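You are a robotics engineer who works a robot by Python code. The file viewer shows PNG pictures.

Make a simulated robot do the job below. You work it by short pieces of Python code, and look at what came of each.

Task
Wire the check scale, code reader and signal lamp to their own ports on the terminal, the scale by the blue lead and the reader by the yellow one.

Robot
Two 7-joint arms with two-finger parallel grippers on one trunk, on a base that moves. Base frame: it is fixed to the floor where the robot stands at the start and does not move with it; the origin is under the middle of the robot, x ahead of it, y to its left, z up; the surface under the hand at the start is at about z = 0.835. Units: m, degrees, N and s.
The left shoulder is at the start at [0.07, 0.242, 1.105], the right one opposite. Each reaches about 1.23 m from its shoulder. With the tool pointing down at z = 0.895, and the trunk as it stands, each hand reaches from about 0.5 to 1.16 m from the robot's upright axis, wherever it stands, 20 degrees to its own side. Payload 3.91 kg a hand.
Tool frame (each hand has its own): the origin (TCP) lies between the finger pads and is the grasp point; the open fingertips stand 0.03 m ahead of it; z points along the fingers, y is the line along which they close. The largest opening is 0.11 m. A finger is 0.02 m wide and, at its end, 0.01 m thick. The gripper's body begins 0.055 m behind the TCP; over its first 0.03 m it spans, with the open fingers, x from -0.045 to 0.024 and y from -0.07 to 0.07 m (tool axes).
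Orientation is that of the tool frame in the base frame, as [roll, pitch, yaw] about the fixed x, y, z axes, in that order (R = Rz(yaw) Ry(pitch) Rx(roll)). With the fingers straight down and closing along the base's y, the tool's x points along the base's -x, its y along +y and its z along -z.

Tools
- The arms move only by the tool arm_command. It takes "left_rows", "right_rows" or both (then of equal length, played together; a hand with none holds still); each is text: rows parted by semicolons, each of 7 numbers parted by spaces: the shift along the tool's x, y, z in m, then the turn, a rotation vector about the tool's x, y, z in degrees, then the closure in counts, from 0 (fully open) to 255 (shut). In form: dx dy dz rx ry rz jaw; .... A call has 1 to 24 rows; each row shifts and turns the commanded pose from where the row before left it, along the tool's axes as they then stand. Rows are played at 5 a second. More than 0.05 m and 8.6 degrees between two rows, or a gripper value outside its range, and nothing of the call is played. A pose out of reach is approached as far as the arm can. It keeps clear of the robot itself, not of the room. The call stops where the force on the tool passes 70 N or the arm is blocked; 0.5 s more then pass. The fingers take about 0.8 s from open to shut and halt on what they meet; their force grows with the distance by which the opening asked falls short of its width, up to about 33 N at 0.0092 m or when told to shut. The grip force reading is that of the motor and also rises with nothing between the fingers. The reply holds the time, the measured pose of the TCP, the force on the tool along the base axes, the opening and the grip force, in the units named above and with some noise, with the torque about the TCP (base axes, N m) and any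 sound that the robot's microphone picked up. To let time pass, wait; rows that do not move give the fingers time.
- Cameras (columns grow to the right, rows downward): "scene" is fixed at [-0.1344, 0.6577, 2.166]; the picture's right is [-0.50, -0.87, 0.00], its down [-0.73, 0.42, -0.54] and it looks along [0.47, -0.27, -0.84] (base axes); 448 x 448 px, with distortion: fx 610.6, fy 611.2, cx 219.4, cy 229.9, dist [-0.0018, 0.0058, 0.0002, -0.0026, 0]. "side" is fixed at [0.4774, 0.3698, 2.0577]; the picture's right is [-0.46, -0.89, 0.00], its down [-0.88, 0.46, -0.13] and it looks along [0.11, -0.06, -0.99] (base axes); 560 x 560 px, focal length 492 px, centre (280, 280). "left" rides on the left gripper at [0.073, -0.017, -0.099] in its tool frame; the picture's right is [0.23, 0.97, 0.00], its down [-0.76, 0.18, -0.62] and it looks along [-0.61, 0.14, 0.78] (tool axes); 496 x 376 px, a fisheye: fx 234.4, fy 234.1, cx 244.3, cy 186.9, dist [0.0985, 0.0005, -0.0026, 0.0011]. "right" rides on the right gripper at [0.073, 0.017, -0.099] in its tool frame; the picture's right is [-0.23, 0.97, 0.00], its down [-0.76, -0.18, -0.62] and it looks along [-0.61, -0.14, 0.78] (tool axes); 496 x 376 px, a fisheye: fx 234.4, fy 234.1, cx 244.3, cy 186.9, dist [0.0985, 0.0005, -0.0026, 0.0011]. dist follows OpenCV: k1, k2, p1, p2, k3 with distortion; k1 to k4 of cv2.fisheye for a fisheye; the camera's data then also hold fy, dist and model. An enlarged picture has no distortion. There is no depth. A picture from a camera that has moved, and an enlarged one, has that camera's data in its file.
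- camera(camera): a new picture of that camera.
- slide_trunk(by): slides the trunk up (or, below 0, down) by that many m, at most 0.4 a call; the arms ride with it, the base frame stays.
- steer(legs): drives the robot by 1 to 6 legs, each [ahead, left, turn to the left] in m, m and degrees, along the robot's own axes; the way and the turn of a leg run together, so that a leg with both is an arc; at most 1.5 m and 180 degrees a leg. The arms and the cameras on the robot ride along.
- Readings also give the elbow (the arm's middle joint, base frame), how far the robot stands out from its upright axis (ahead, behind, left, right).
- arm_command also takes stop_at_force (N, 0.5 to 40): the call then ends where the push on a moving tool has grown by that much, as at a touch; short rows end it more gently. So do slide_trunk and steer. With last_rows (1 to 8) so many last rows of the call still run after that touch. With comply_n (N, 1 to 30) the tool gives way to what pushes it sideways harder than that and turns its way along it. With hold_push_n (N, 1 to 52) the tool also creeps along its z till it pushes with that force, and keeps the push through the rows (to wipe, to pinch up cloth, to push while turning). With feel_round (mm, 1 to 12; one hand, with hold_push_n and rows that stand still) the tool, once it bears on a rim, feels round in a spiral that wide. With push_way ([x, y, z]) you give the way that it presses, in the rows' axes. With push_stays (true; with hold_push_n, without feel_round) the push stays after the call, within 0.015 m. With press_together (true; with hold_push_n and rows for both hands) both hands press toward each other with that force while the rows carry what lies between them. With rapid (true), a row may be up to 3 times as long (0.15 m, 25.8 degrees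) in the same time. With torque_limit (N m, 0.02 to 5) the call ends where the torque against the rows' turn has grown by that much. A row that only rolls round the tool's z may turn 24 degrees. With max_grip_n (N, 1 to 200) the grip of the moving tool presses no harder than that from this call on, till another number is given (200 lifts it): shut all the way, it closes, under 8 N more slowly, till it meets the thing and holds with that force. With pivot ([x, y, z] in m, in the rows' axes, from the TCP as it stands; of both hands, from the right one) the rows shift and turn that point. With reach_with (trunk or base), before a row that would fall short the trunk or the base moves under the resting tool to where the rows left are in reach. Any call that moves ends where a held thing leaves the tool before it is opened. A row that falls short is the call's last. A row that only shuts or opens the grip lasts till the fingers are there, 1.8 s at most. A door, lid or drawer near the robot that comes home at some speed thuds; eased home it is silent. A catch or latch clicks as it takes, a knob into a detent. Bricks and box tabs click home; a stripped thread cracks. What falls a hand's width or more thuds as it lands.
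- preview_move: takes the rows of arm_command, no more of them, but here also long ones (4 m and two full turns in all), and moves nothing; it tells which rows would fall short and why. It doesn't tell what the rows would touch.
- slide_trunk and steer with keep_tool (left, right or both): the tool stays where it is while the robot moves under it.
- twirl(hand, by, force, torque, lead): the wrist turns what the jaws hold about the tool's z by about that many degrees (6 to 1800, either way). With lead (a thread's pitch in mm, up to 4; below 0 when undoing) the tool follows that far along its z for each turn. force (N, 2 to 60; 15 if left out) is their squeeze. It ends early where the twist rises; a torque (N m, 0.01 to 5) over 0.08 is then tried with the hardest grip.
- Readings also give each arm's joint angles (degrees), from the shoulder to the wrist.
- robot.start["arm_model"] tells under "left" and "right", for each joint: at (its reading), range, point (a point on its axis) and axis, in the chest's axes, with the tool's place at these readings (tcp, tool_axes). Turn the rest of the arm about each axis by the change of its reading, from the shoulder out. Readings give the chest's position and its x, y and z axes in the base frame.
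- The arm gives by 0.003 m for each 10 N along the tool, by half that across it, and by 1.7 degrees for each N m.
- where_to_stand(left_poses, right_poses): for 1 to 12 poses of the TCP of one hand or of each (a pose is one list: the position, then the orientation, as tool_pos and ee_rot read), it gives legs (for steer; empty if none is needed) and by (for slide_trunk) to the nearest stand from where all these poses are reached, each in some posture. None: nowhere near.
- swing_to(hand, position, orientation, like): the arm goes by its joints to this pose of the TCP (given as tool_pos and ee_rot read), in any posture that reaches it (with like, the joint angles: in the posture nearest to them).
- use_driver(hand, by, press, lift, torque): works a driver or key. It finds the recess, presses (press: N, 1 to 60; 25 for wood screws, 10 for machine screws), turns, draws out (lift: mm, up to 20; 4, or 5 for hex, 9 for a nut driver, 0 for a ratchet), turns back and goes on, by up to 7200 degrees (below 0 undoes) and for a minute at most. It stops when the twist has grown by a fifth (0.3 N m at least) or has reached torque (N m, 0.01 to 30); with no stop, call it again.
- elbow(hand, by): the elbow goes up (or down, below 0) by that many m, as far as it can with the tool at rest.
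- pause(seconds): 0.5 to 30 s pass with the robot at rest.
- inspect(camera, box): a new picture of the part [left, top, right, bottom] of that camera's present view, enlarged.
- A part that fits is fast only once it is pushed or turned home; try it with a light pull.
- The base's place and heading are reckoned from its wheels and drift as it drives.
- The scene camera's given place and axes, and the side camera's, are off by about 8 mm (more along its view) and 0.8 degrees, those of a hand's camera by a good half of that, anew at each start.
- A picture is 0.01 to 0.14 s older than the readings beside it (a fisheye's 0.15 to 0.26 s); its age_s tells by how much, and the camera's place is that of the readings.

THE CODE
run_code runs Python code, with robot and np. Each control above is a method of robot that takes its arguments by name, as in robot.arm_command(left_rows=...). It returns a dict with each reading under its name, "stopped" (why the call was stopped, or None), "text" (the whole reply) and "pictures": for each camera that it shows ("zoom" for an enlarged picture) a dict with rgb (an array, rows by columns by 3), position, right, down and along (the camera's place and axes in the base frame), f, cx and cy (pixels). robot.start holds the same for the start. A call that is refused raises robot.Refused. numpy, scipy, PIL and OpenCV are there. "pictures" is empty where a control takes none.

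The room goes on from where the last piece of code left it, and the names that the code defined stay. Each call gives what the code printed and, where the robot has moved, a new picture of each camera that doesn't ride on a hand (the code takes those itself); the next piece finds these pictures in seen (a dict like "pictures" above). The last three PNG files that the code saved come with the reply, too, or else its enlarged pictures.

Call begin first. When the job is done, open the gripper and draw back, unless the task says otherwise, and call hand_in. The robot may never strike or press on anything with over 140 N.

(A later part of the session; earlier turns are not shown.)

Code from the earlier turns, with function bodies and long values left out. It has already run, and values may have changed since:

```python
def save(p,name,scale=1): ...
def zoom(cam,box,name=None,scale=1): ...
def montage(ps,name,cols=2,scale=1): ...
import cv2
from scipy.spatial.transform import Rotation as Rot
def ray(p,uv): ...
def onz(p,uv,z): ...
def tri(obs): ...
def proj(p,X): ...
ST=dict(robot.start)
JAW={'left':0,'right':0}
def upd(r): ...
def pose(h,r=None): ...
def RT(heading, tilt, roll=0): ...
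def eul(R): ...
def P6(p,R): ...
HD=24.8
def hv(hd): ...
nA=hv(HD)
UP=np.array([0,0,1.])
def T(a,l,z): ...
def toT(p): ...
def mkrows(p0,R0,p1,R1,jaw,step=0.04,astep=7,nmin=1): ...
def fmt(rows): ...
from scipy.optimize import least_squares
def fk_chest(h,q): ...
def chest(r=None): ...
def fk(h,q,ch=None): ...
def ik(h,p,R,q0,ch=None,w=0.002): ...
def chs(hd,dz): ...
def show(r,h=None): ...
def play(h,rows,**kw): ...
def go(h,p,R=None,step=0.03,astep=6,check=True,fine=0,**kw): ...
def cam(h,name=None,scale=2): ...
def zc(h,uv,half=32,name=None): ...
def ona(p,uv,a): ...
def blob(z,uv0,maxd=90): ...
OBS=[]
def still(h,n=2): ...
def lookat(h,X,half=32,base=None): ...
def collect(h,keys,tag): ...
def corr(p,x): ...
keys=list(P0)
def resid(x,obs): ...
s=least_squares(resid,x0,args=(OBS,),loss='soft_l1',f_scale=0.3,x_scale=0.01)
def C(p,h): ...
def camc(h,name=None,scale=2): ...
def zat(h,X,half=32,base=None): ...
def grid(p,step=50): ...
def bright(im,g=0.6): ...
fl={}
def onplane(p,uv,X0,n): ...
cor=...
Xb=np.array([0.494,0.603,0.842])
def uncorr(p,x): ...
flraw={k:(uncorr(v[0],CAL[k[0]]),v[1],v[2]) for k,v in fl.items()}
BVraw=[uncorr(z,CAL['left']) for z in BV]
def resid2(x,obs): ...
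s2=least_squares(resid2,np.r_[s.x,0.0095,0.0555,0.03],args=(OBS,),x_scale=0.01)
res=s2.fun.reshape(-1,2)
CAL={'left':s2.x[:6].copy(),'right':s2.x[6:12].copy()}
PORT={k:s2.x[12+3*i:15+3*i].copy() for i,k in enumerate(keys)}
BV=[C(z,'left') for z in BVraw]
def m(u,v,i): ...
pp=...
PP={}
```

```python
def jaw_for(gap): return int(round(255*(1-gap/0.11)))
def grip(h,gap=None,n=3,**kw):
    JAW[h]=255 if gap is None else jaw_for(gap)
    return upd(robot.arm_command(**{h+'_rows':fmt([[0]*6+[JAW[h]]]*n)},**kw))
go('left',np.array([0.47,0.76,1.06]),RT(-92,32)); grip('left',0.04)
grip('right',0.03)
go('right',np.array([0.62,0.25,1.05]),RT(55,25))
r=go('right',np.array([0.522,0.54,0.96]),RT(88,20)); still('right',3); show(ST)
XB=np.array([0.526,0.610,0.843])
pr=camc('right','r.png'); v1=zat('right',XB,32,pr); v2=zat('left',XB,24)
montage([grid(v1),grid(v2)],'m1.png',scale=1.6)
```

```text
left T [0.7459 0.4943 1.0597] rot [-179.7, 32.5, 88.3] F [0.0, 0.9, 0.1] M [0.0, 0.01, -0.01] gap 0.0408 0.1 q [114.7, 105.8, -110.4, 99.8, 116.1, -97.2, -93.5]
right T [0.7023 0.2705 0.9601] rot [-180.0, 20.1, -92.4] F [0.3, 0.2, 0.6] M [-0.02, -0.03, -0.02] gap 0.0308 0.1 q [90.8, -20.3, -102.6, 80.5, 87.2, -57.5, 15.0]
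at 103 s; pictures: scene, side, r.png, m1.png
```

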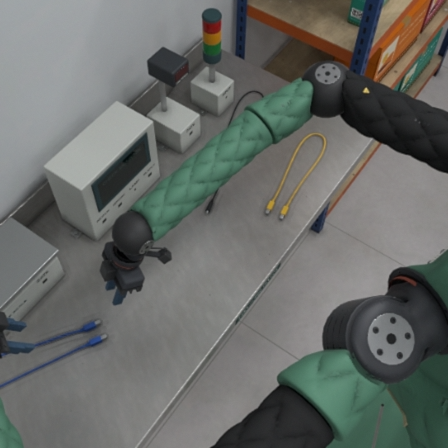

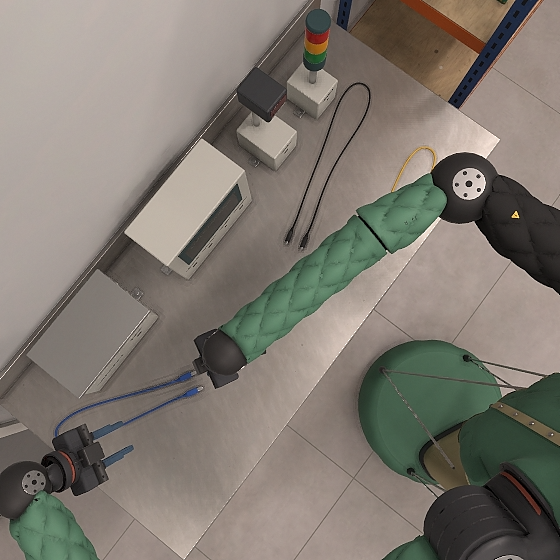

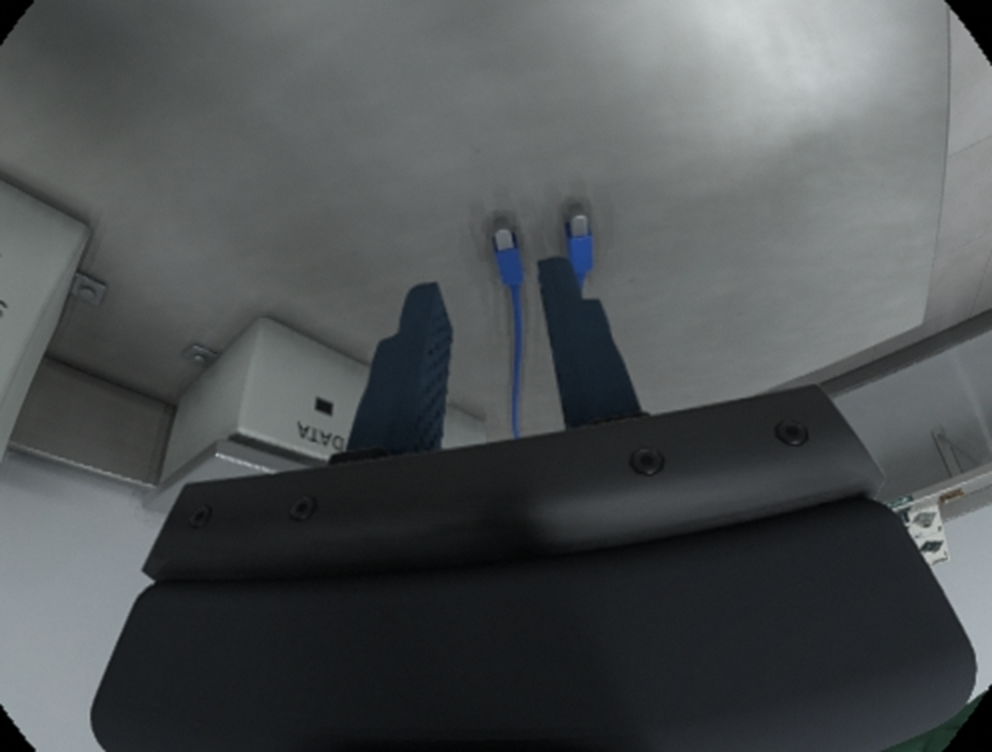

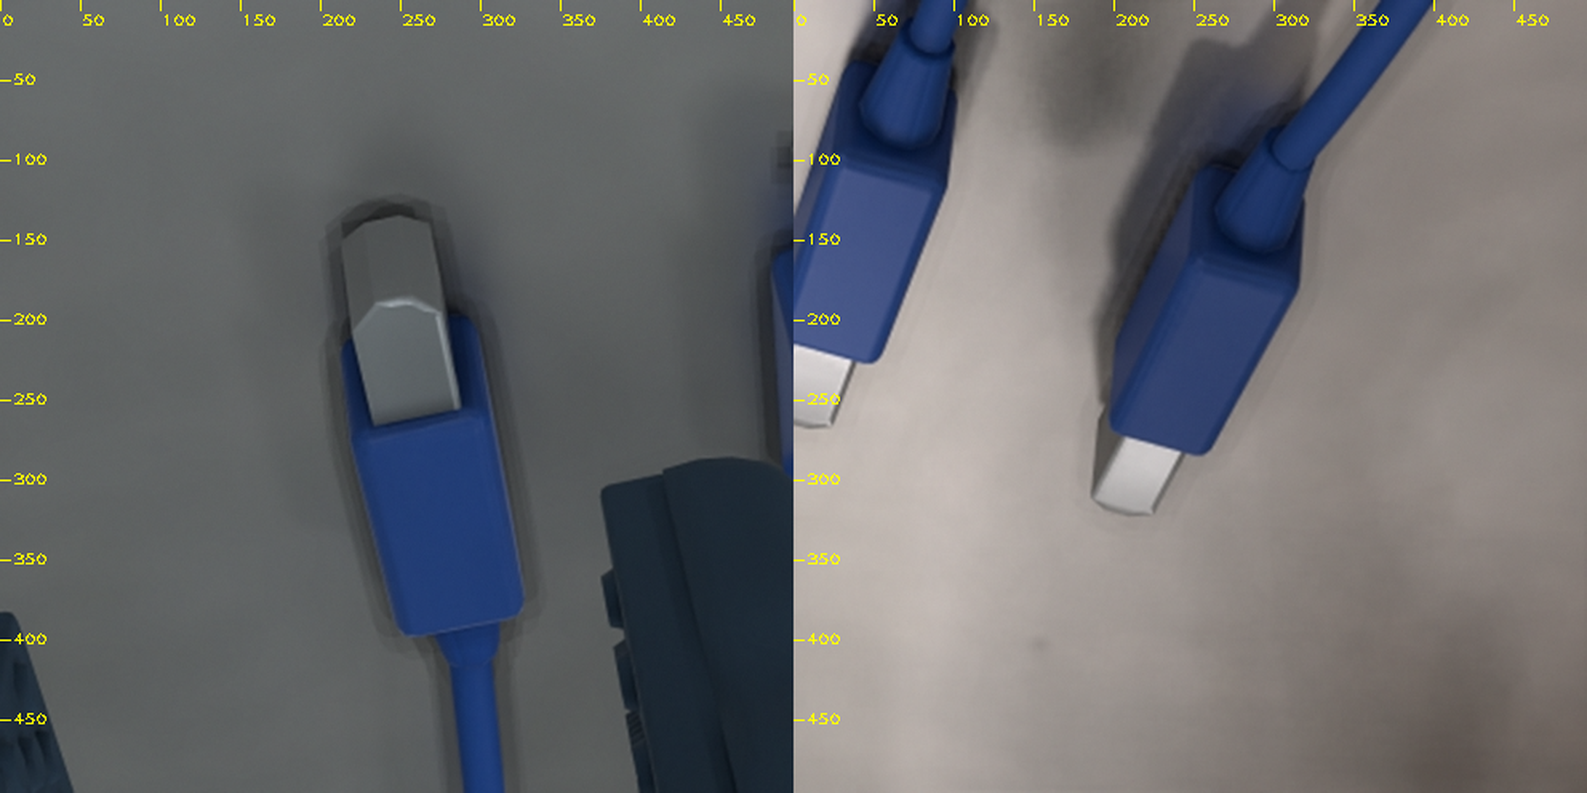

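```python
go('right',np.array([0.53,0.50,1.04]),RT(88,20))
r=upd(robot.steer(legs=[[0,0,24.7]],keep_tool='both')); print(r['text'])
```

```text
t: 108.4
left_tool_pos: [0.4706, 0.761, 1.0591]
left_ee_rot: [179.9, 32.4, 88.2]
left_contact_force: [0.2, -0.2, 0.2]
left_wrist_torque: [0.0, -0.01, 0.02]
left_finger_gap: 0.0408
left_grip_force: 0.2
left_joint angles: [107.7, 67.0, -116.3, 90.7, 128.8, -83.8, -99.7]
left_elbow: [-0.0241, 0.787, 1.3115]
right_tool_pos: [0.5294, 0.4974, 1.0382]
right_ee_rot: [-179.9, 19.8, -91.9]
right_contact_force: [-0.1, -0.1, -0.8]
right_wrist_torque: [-0.01, 0.02, 0.04]
right_finger_gap: 0.0308
right_grip_force: 0.0
right_joint angles: [98.7, 11.9, -102.5, 102.4, 85.8, -60.0, 29.1]
right_elbow: [0.6826, -0.0366, 1.3262]
trunk travel left (down, up): [-0.699, 0.241]
robot x, y, heading: [0.0028, -0.0017, 24.6]
stands out: [0.846, 0.27, 0.819, 0.384]
chest position: [0.0093, 0.0107, 1.254]
chest axes: [[0.9093, 0.416, -0.0099], [-0.4161, 0.9093, -0.0046], [0.0071, 0.0083, 0.9999]]
at 108 s; pictures: scene, side
```

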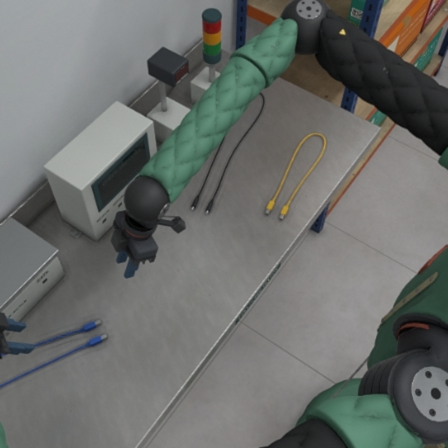

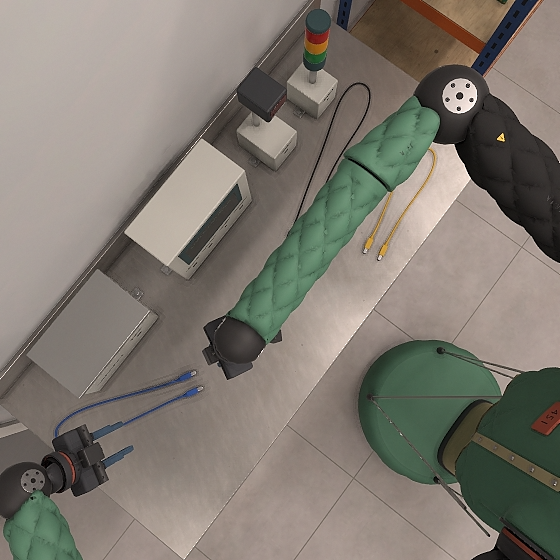

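```python
# plug frame: origin mid of body's front face, X to the tip, Y wide, Z narrow
MW,MH,MS,MT,BW,BH,BL=0.00585,0.004,0.0115,0.0145,0.008,0.006,0.026
def boxedges(x0,x1,w,h,w1=None,h1=None):
    w1=w if w1 is None else w1; h1=h if h1 is None else h1
    E=[];S=[(1,1),(1,-1),(-1,-1),(-1,1)]
    for i in range(4):
        a,b=S[i],S[(i+1)%4]
        E+=[((x0,a[0]*w,a[1]*h),(x0,b[0]*w,b[1]*h)),((x1,a[0]*w1,a[1]*h1),(x1,b[0]*w1,b[1]*h1)),((x0,a[0]*w,a[1]*h),(x1,a[0]*w1,a[1]*h1))]
    return E
def plug_edges(): return boxedges(-BL,0,BW,BH)+boxedges(0,MS,MW,MH)
def overlay(p,O,Rp,scale=2,edges=None,pts=(),g=0.75,gr=True):
    im=cv2.resize(bright(p,g),None,fx=scale,fy=scale,interpolation=cv2.INTER_CUBIC)
    f=lambda X:tuple(int(round(c)) for c in (proj(p,X)+0.5)*scale-0.5)
    if O is not None:
        for a,b in (edges or plug_edges()): cv2.line(im,f(O+Rp@np.array(a)),f(O+Rp@np.array(b)),(255,60,60),1,cv2.LINE_AA)
    for X in pts: cv2.drawMarker(im,f(X),(0,255,0),cv2.MARKER_CROSS,12,1)
    return im
def Rside(hd): # plug on edge: Y up
    X=hv(hd); return np.array([X,UP,np.cross(X,UP)]).T
def tool_from_K1(K1,R): # TCP so that the leading fingertip corner is at K1
    return K1-R@np.array([-0.0095,0,0.031])
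OB=np.array([0.5255,0.6125,0.843]); hB=-92.5
Rg=RT(hB+180,20)
r=go('right',tool_from_K1(OB+hv(hB)*0.012+UP*0.045,Rg),Rg); still('right',3); show(ST,'right')
v1=zat('right',OB,32); v2=zat('left',OB,24)
montage([overlay(v1,OB,Rside(hB)),overlay(v2,OB,Rside(hB))],'m1.png')
```

```text
right T [0.7177 0.3098 0.914 ] rot [-179.8, 19.9, -92.2] F [-0.3, 0.2, 0.0] M [0.02, 0.01, 0.04] gap 0.0308 0.0 q [90.0, 2.1, -106.6, 88.8, 80.0, -55.2, 28.0]
at 111 s; pictures: scene, side, m1.png
```

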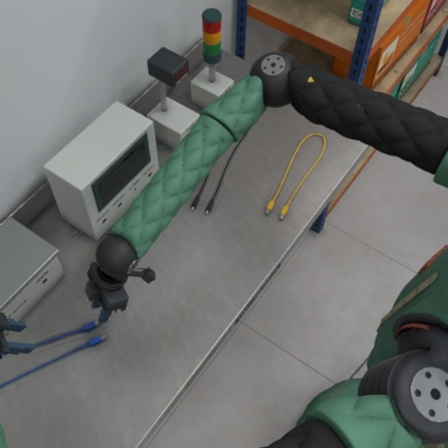

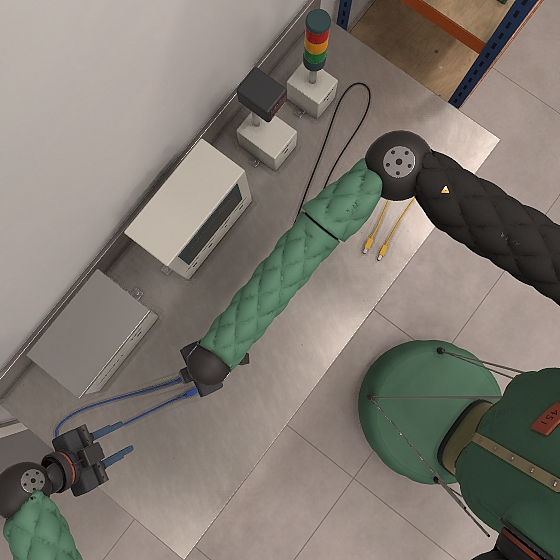

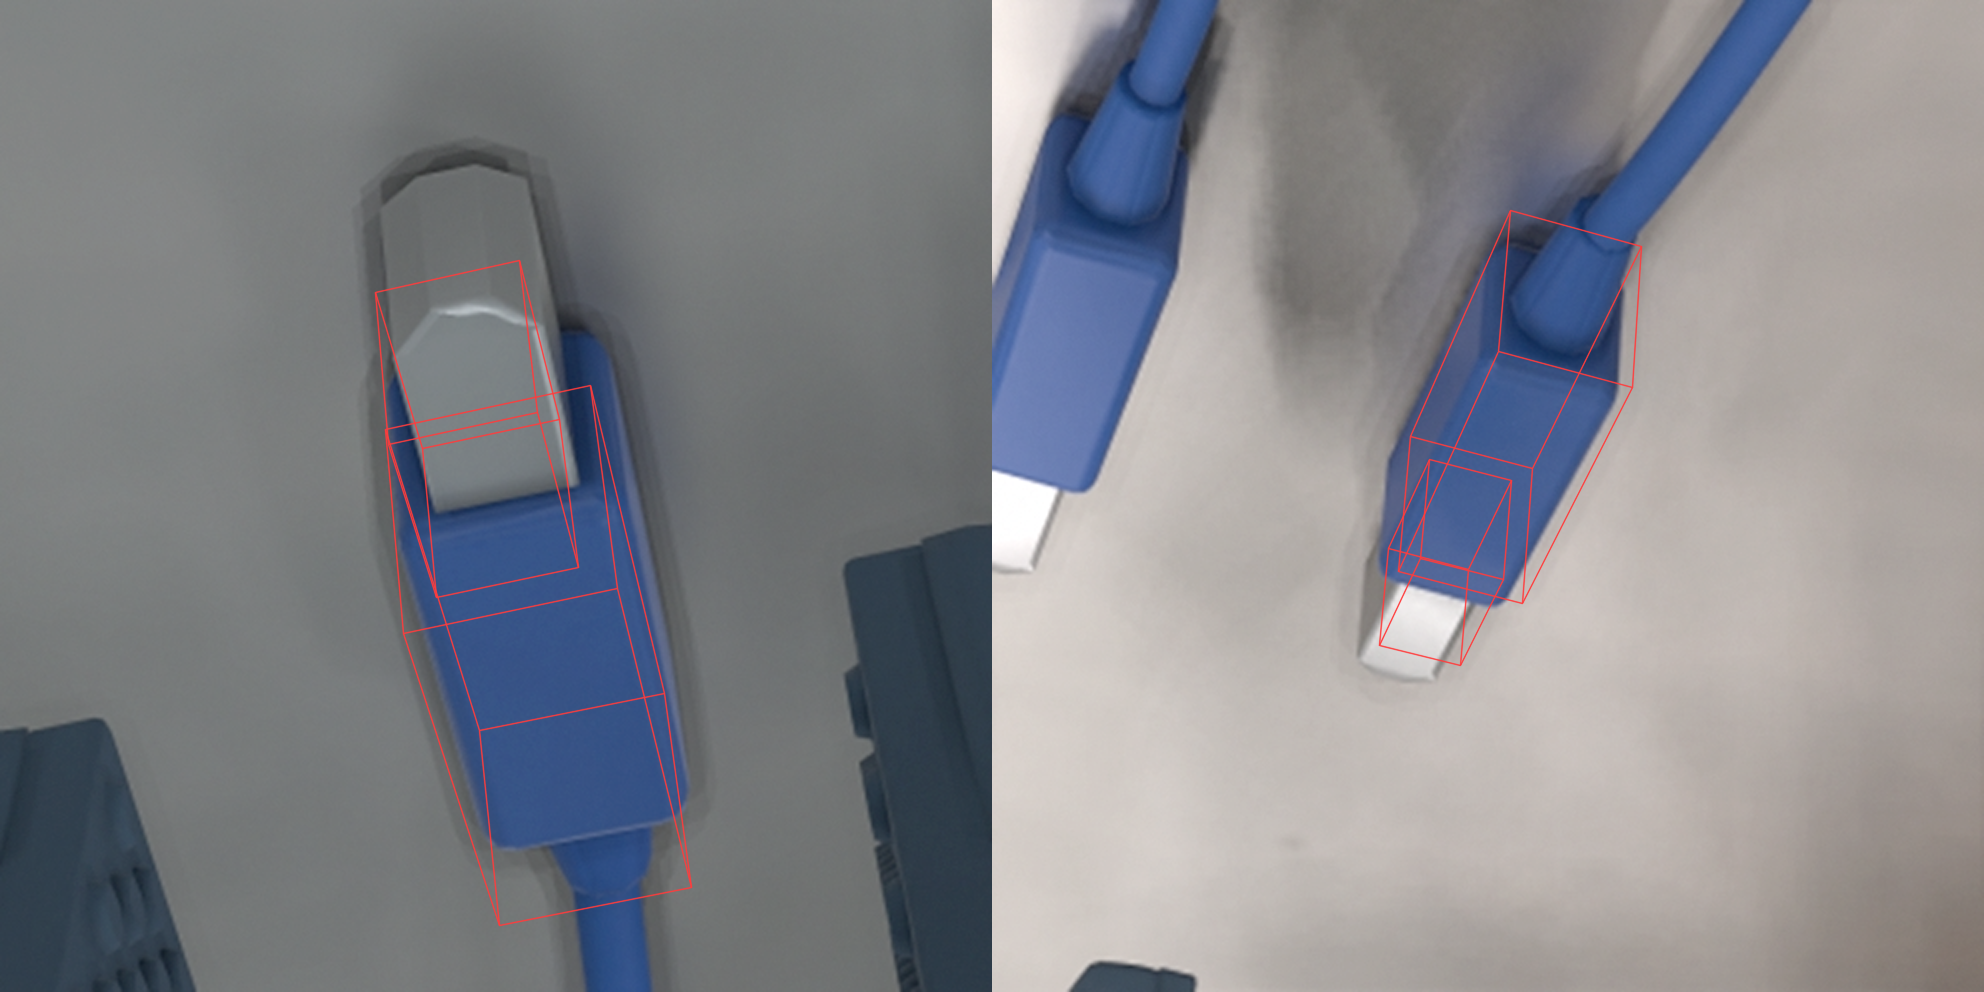

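```python
def px(u,v,i=0,sc=2,W=496): return ((u+0.5)/sc-0.5-W*i,(v+0.5)/sc-0.5)
print(tri([(v1,px(543,325)),(v2,px(1360,660,1))]),tri([(v1,px(396,357)),(v2,px(1437,680,1))]))
zt=0.8485
pts={'mb':[(437,513),(578,485)],'ms':[(396,357),(543,325)],'mt':[(440,308),(490,302)]}
for k,v in pts.items(): print(k,[onz(v1,px(*u),zt) for u in v])
print('bb',[onz(v1,px(*u),0.8508) for u in [(490,853),(692,813)]])
print('bottom',[onz(v1,px(*u),0.837) for u in [(381,205),(527,179),(416,176),(474,163)]])
```

```text
(array([0.5199, 0.5972, 0.8473]), [0.00028232072311990816, 0.0002823207231196397]) (array([0.5276, 0.5968, 0.8473]), [0.0002811829494564883, 0.00028118294945682])
mb [array([0.5279, 0.6067, 0.8485]), array([0.5202, 0.6072, 0.8485])]
ms [array([0.5271, 0.5957, 0.8485]), array([0.5194, 0.596 , 0.8485])]
mt [array([0.5241, 0.5934, 0.8485]), array([0.5216, 0.5938, 0.8485])]
bb [array([0.5315, 0.6318, 0.8508]), array([0.5193, 0.6324, 0.8508])]
bottom [array([0.5271, 0.5955, 0.837 ]), array([0.5193, 0.5963, 0.837 ]), array([0.5249, 0.5943, 0.837 ]), array([0.5218, 0.5945, 0.837 ])]
at 111 s; pictures: none, as the robot has not moved
```

```python
MS,MT,BL=0.011,0.013,0.025
OB=np.array([0.5242,0.6077,0.8425]); hB=-93.3
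Rg=RT(hB+180,20)
K=OB+hv(hB)*0.0025; K[2]=0.835+0.0065
grip('right',0.026)
r=go('right',tool_from_K1(K+UP*0.02,Rg),Rg,fine=2)
r=go('right',tool_from_K1(K+UP*0.006,Rg),Rg,fine=1); show(r,'right')
r=go('right',tool_from_K1(K-UP*0.004,Rg),Rg,step=0.001,stop_at_force=3); show(r,'right'); print(r['text'])
p,R=pose('right'); print('K1',p+R@np.array([-0.0095,0,0.031]),'K2',p+R@np.array([0.0095,0,0.031]))
v1=zat('right',OB,40); v2=zat('left',OB,24)
montage([overlay(v1,OB,Rside(hB)),overlay(v2,OB,Rside(hB))],'m1.png',scale=0.8)
```

```text
right T [0.7187 0.312  0.8731] rot [179.8, 20.1, -93.5] F [0.4, 0.2, 0.8] M [-0.01, 0.01, -0.01] gap 0.0257 0.0 q [87.8, 1.0, -108.8, 86.9, 77.9, -52.7, 29.6]
STOPPED stopped in row 10 (right hand): the force on the tool changed by as much as was asked; the commanded pose now lies on the row's line, as far along as the tool got
right T [0.7195 0.3121 0.8648] rot [179.8, 20.1, -93.5] F [0.3, -0.1, 0.5] M [-0.01, -0.02, 0.02] gap 0.0257 0.0 q [87.2, 0.9, -108.9, 86.4, 77.6, -52.5, 29.4]
STOPPED stopped in row 10 (right hand): the force on the tool changed by as much as was asked; the commanded pose now lies on the row's line, as far along as the tool got
t: 118.2
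left_tool_pos: [0.471, 0.7606, 1.0584]
left_ee_rot: [179.9, 32.5, 88.1]
left_contact_force: [0.0, -0.1, 0.3]
left_wrist_torque: [0.01, 0.0, 0.01]
left_finger_gap: 0.0408
left_grip_force: 0.1
left_joint angles: [107.6, 67.0, -116.3, 90.8, 128.8, -83.7, -99.6]
left_elbow: [-0.0277, 0.7894, 1.3152]
right_tool_pos: [0.5222, 0.5851, 0.8648]
right_ee_rot: [179.8, 20.1, -93.5]
right_contact_force: [0.3, -0.1, 0.5]
right_wrist_torque: [-0.01, -0.02, 0.02]
right_finger_gap: 0.0257
right_grip_force: 0.0
right_joint angles: [87.2, 0.9, -108.9, 86.4, 77.6, -52.5, 29.4]
right_elbow: [0.6468, 0.0542, 1.2179]
right joints allow a turn about the tool's z of: [150.0, -200.0]
trunk travel left (down, up): [-0.701, 0.239]
robot x, y, heading: [0.0028, -0.0017, 24.6]
stands out: [0.846, 0.27, 0.82, 0.313]
chest position: [0.0089, 0.012, 1.2554]
chest axes: [[0.9094, 0.4157, -0.01], [-0.4158, 0.9094, -0.0054], [0.0069, 0.0091, 0.9999]]
stopped in row 10 (right hand): the force on the tool changed by as much as was asked; the commanded pose now lies on the row's line, as far along as the tool got
K1 [0.5233 0.6046 0.839 ] K2 [0.5222 0.5868 0.8324]
at 118 s; pictures: scene, side, m1.png
```

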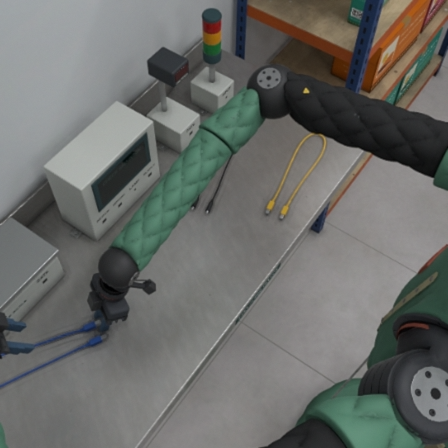

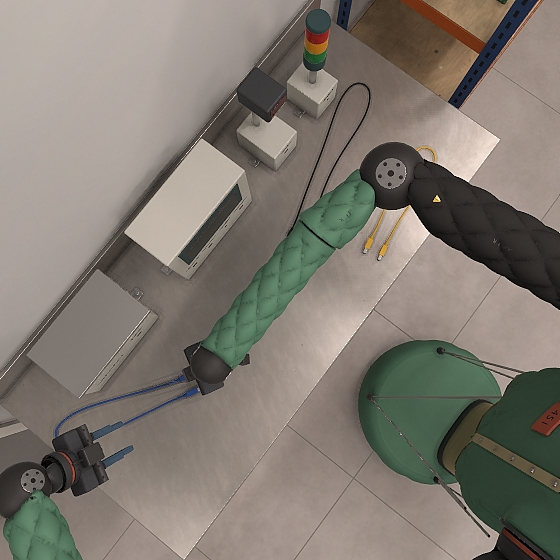

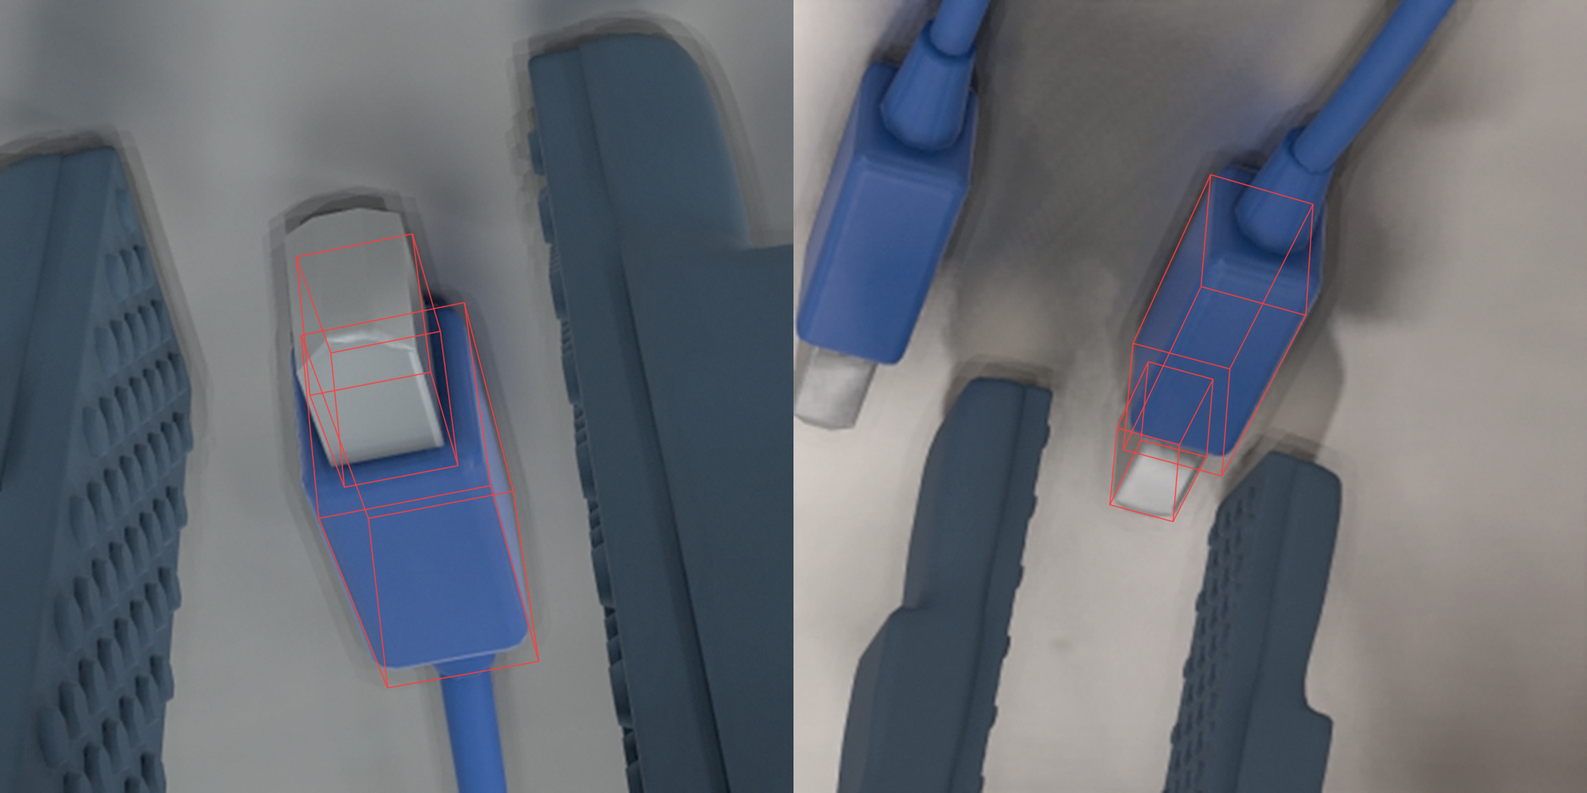

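```python
ZT=0.833
p,R=pose('right')
r=go('right',p+np.array([0.0013,0.0003,0.0012]),Rg)
r=grip('right',0.014,3)
r=grip('right',None,5); show(r,'right')
p,R=pose('right')
r=go('right',p+UP*0.03,Rg,step=0.01); still('right',2); show(ST,'right')
p,R=pose('right')
Xp=p+R@np.array([-0.012,0,0.027])
v1=zat('right',Xp,40); v2=zat('left',Xp,24)
montage([bright(v1),bright(v2)],'m1.png',scale=1.4)
```

```text
right T [0.7215 0.3125 0.8675] rot [-179.9, 19.8, -93.1] F [0.0, 0.9, 0.1] M [0.0, 0.01, -0.02] gap 0.0066 33.0 q [87.3, 0.8, -108.8, 86.1, 78.1, -53.0, 28.5]
right T [0.7223 0.3119 0.8968] rot [-179.8, 20.0, -93.0] F [0.4, -0.6, -0.8] M [-0.02, 0.01, -0.03] gap 0.0066 33.1 q [88.8, 1.4, -107.3, 87.5, 78.8, -54.4, 28.7]
at 123 s; pictures: scene, side, m1.png
```

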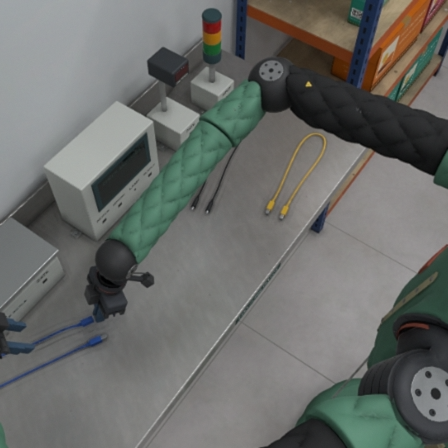

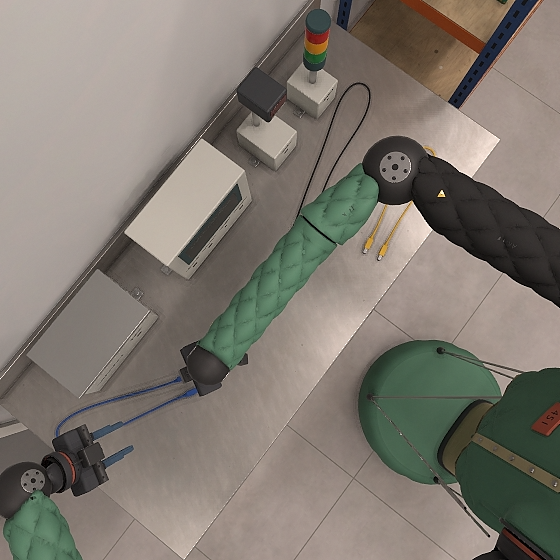

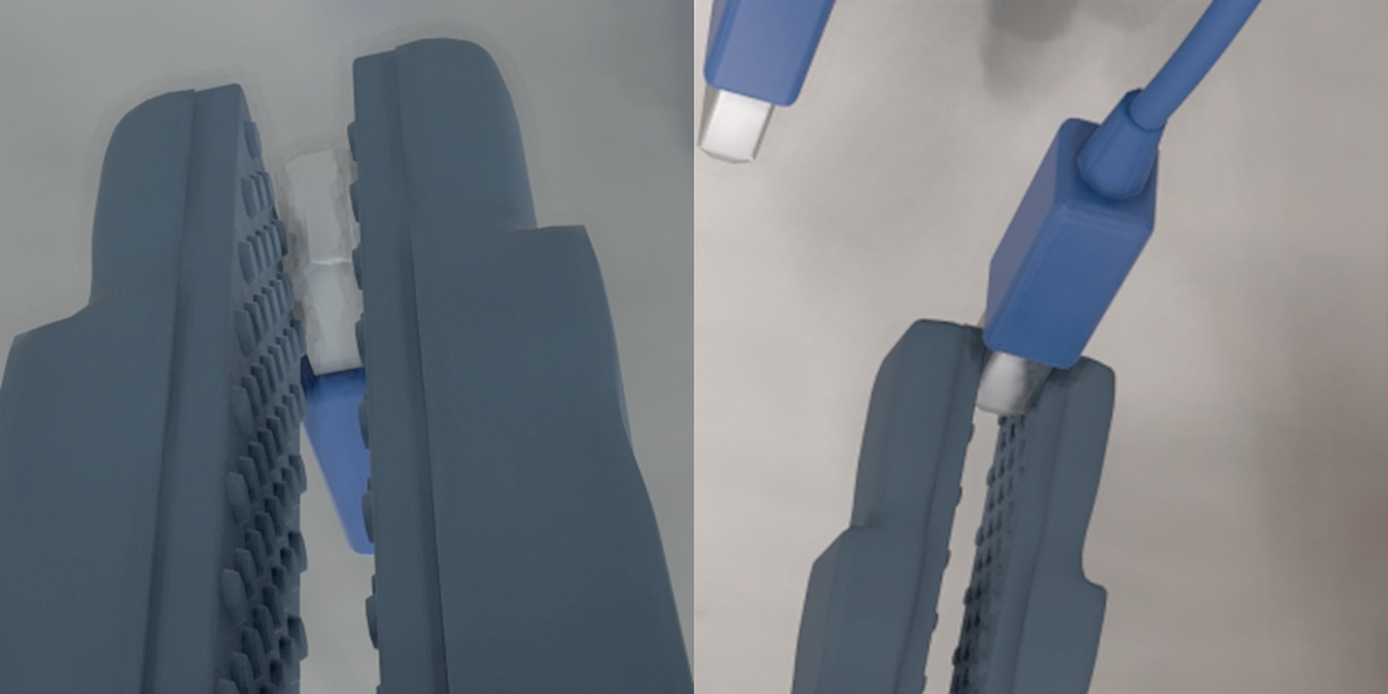

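```python
HOLD={}
def Rflat(hd):
    X=hv(hd); return np.array([X,np.cross(UP,X),UP]).T
# plug pose in the giver's tool frame (nominal grasp)
def giver_rel(tilt=20,dx=0.002,dz=0.0):
    Rp=Rside(0); Rg_=RT(180,tilt); K=np.array([dx,0,dz]); p=tool_from_K1(K,Rg_)
    return Rg_.T@(np.zeros(3)-p),Rg_.T@Rp
HOLD['right']=giver_rel()
def plug_pose(h):
    p,R=pose(h); o,Rr=HOLD[h]; return p+R@o,R@Rr
def go_plug(h,O,R,nseg=1,**kw):
    # move so that held plug's origin is at O with tool orientation R; origin travels straight
    o,Rr=HOLD[h]; p0,R0=pose(h); O0=p0+R0@o
    rv=Rot.from_matrix(R0.T@R).as_rotvec()
    n=int(max(1,np.ceil(np.linalg.norm(O-O0)/kw.pop('step',0.02)),np.ceil(np.degrees(np.linalg.norm(rv))/kw.pop('astep',5))))
    def rows_n(n):
        rows=[];pp,RR=p0,R0
        for i in range(1,n+1):
            Ri=R0@Rot.from_rotvec(rv*i/n).as_matrix(); pi=O0+(O-O0)*i/n-Ri@o
            rows+=mkrows(pp,RR,pi,Ri,JAW[h],1,100); pp,RR=pi,Ri
        return rows
    if n>3:
        t=robot.preview_move(**{h+'_rows':fmt(rows_n(min(n,24)))})['text']
        if 'every row is in reach' not in t: raise RuntimeError(t)
    r=play(h,rows_n(n),**kw)
    if r.get('stopped'): print('STOPPED',r['stopped'])
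    return r
print(plug_pose('right'))
go('left',np.array([0.44,0.76,1.08]),RT(-75,32))
O,_=plug_pose('right')
go_plug('right',np.array([O[0],O[1]+0.01,0.95]),RT(100,20))
r=go_plug('right',T(0.73,0.31,0.955),RT(115,20,-90)); still('right',3); show(ST)
O,Rp=plug_pose('right'); print(O,Rp)
v1=zat('right',O,40); v2=zat('left',O,32)
montage([overlay(v1,O,Rp),overlay(v2,O,Rp)],'m1.png',scale=0.8)
```

```text
(array([0.5261, 0.6076, 0.8709]), array([[-0.0535, -0.0033, -0.9986],
       [-0.9986,  0.0002,  0.0535],
       [-0.    ,  1.    , -0.0033]]))
left T [0.7164 0.5048 1.0797] rot [179.7, 32.1, 104.8] F [0.4, -0.5, -0.1] M [-0.01, -0.02, -0.02] gap 0.0408 0.1 q [112.9, 73.7, -117.7, 97.5, 127.1, -77.6, -83.1]
right T [0.7027 0.2871 0.9549] rot [-89.7, 0.1, -44.7] F [0.3, -0.7, -1.1] M [0.0, 0.0, 0.01] gap 0.0066 32.8 q [94.4, -4.9, -127.3, 103.6, -6.9, -88.9, 37.8]
[0.5317 0.5859 0.9551] [[ 0.4274 -0.9041  0.0024]
 [-0.9041 -0.4273  0.0049]
 [-0.0034 -0.0043 -1.    ]]
at 130 s; pictures: scene, side, m1.png
```

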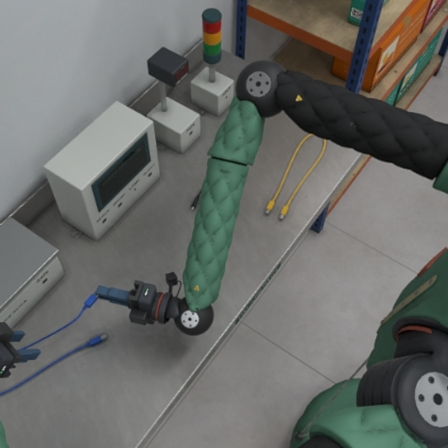

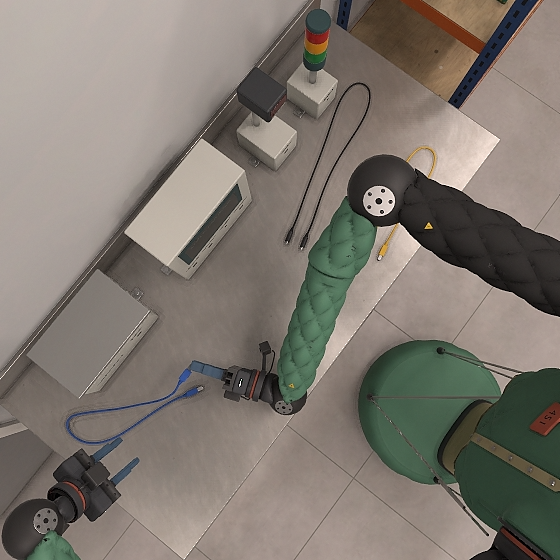

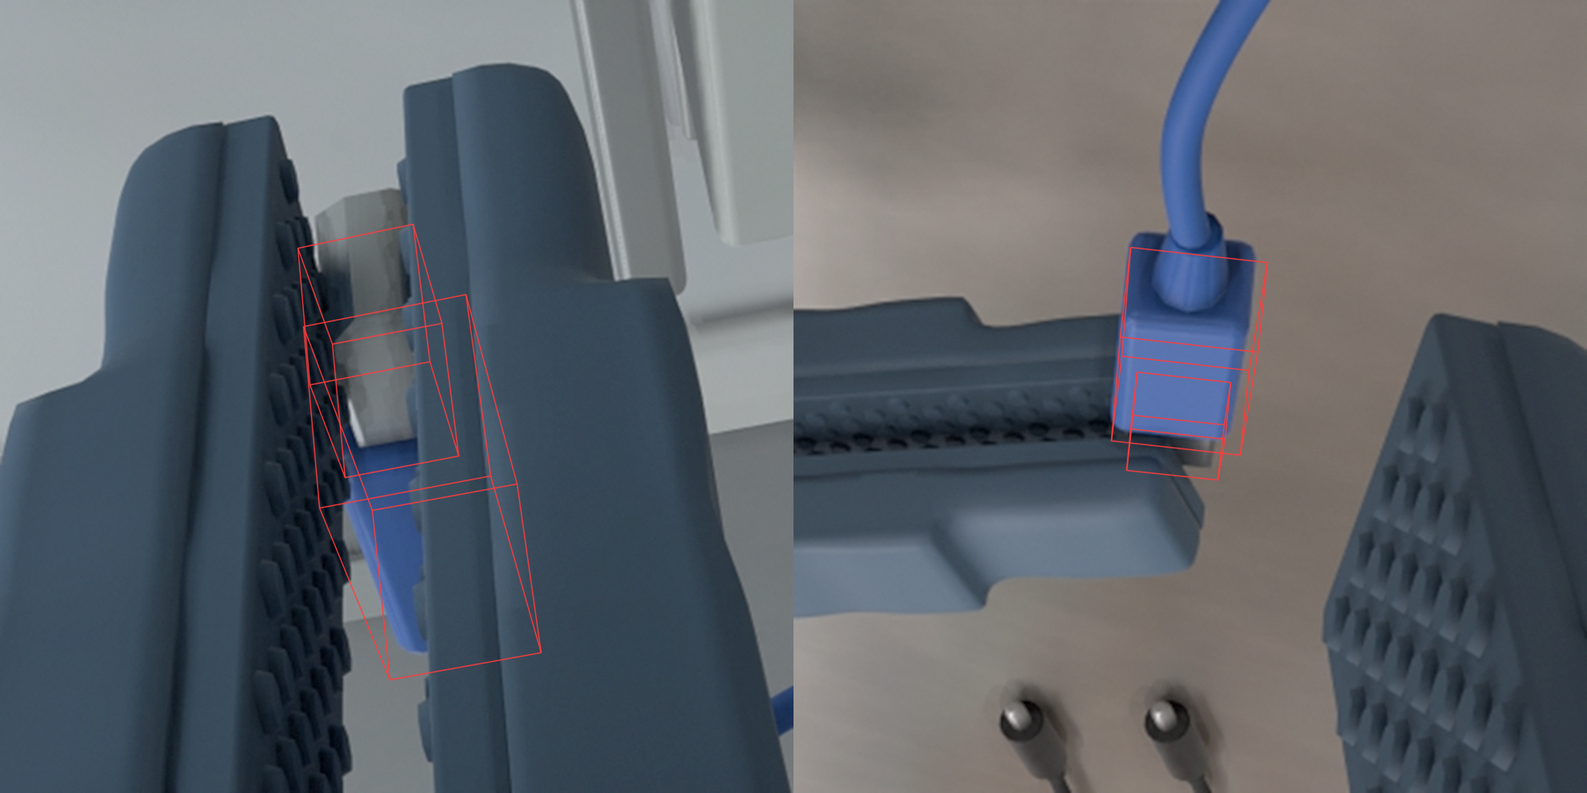

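```python
TI=33
def flat(Rp):
    # make the plug frame's Z point up
    return Rp if Rp[2,2]>0 else Rp@np.diag([1,-1,-1.])
def taker_pose(O,Rp,dx=-0.005,dz=-0.002,tilt=None):
    R=Rp@RT(0,tilt or TI); K=O+Rp@np.array([dx,0,dz]); return tool_from_K1(K,R),R
O,Rp=plug_pose('right'); Rp=flat(Rp)
pt,Rt=taker_pose(O,Rp)
grip('left',0.036)
go('left',pt-Rt[:,2]*0.08,Rt)
go('left',pt-Rt[:,2]*0.03,Rt,fine=2); still('left',2); show(ST)
O,Rp=plug_pose('right'); Rp=flat(Rp)
v2=zat('left',O-Rp[:,0]*0.012,32); v3=zoom('side',[160,350,215,405])
v1=zat('right',O,60)
montage([overlay(v2,O,Rp),overlay(v1,O,Rp)],'m1.png')
save(v3,'z.png')
```

```text
left T [0.7292 0.3564 0.9993] rot [179.9, 33.1, 115.0] F [0.0, 0.1, 0.3] M [0.02, -0.01, -0.02] gap 0.0354 0.0 q [106.2, 66.0, -120.1, 106.1, 122.7, -55.3, -65.2]
right T [0.7028 0.2871 0.9549] rot [-89.7, 0.1, -44.7] F [-0.3, 0.6, -0.3] M [0.03, 0.0, 0.01] gap 0.0066 32.5 q [93.7, -5.2, -127.8, 103.0, -7.4, -89.0, 38.1]
at 135 s; pictures: scene, side, m1.png, z.png
```

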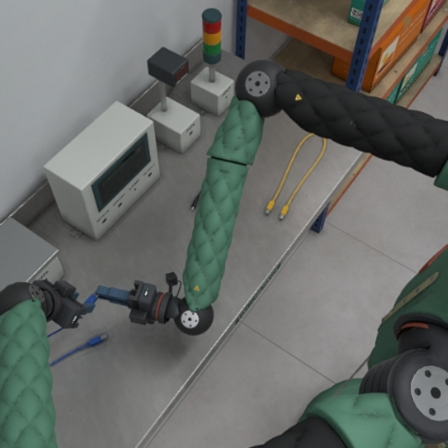

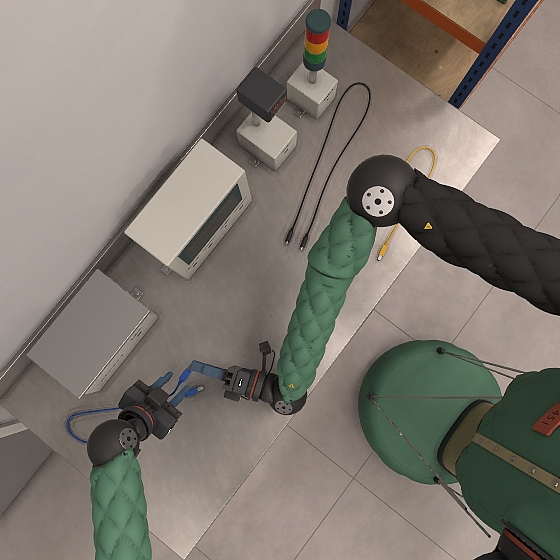

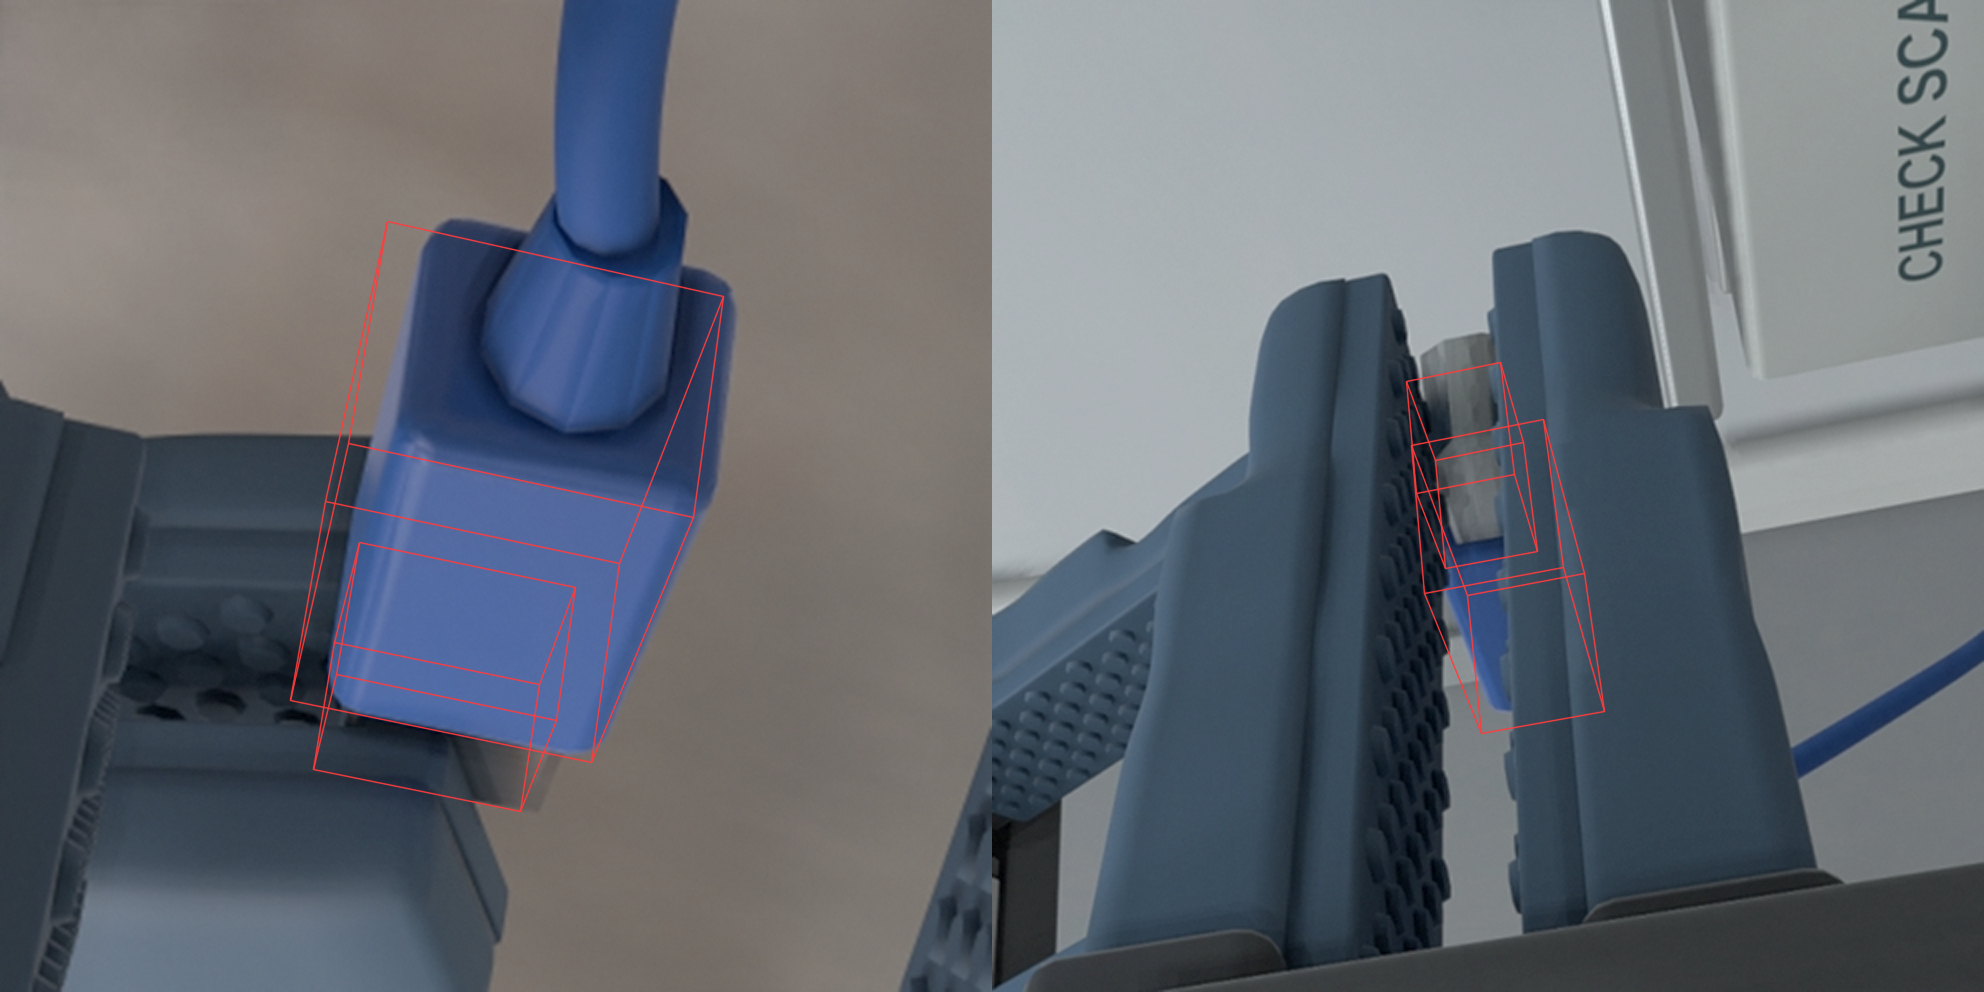

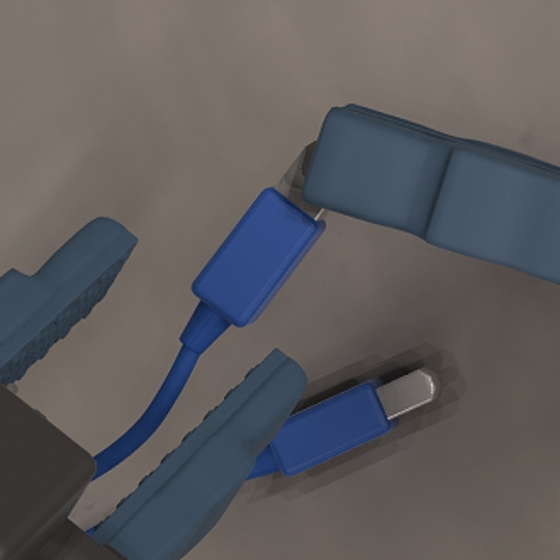

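```python
BW=0.0076; BH=0.0058
O,Rp=plug_pose('right'); Rp=flat(Rp); O=O+Rp[:,1]*0.0014
pt,Rt=taker_pose(O,Rp)
r=go('left',pt,Rt,step=0.005,stop_at_force=4,fine=1); show(r)
v3=zoom('side',[160,350,215,405])
assert not r.get('stopped')
grip('left',0.022,3)
r=grip('left',None,5); show(r)
v4=zoom('side',[160,350,215,405])
montage([v3,v4],'m1.png')
```

```text
left T [0.7305 0.3375 0.973 ] rot [179.6, 33.0, 114.8] F [-0.1, -0.4, 0.2] M [0.01, 0.04, 0.02] gap 0.0354 0.2 q [103.6, 64.3, -119.9, 106.1, 121.3, -52.4, -64.4]
right T [0.7031 0.2872 0.9547] rot [-89.7, 0.1, -44.7] F [-0.3, 0.1, -0.6] M [-0.02, -0.01, 0.01] gap 0.0066 32.3 q [93.7, -5.2, -127.8, 103.0, -7.4, -89.0, 38.1]
left T [0.7299 0.3385 0.9735] rot [179.4, 32.8, 114.6] F [-2.9, -0.3, 0.6] M [0.01, 0.06, -0.08] gap 0.0139 32.7 q [103.6, 64.4, -119.9, 106.3, 121.0, -52.4, -64.5]
right T [0.7042 0.2876 0.9542] rot [-89.7, 0.2, -44.9] F [2.2, -0.9, -0.2] M [-0.02, 0.0, -0.08] gap 0.0066 32.9 q [93.7, -5.2, -127.8, 102.9, -7.4, -89.0, 38.1]
at 140 s; pictures: scene, side, m1.png
```

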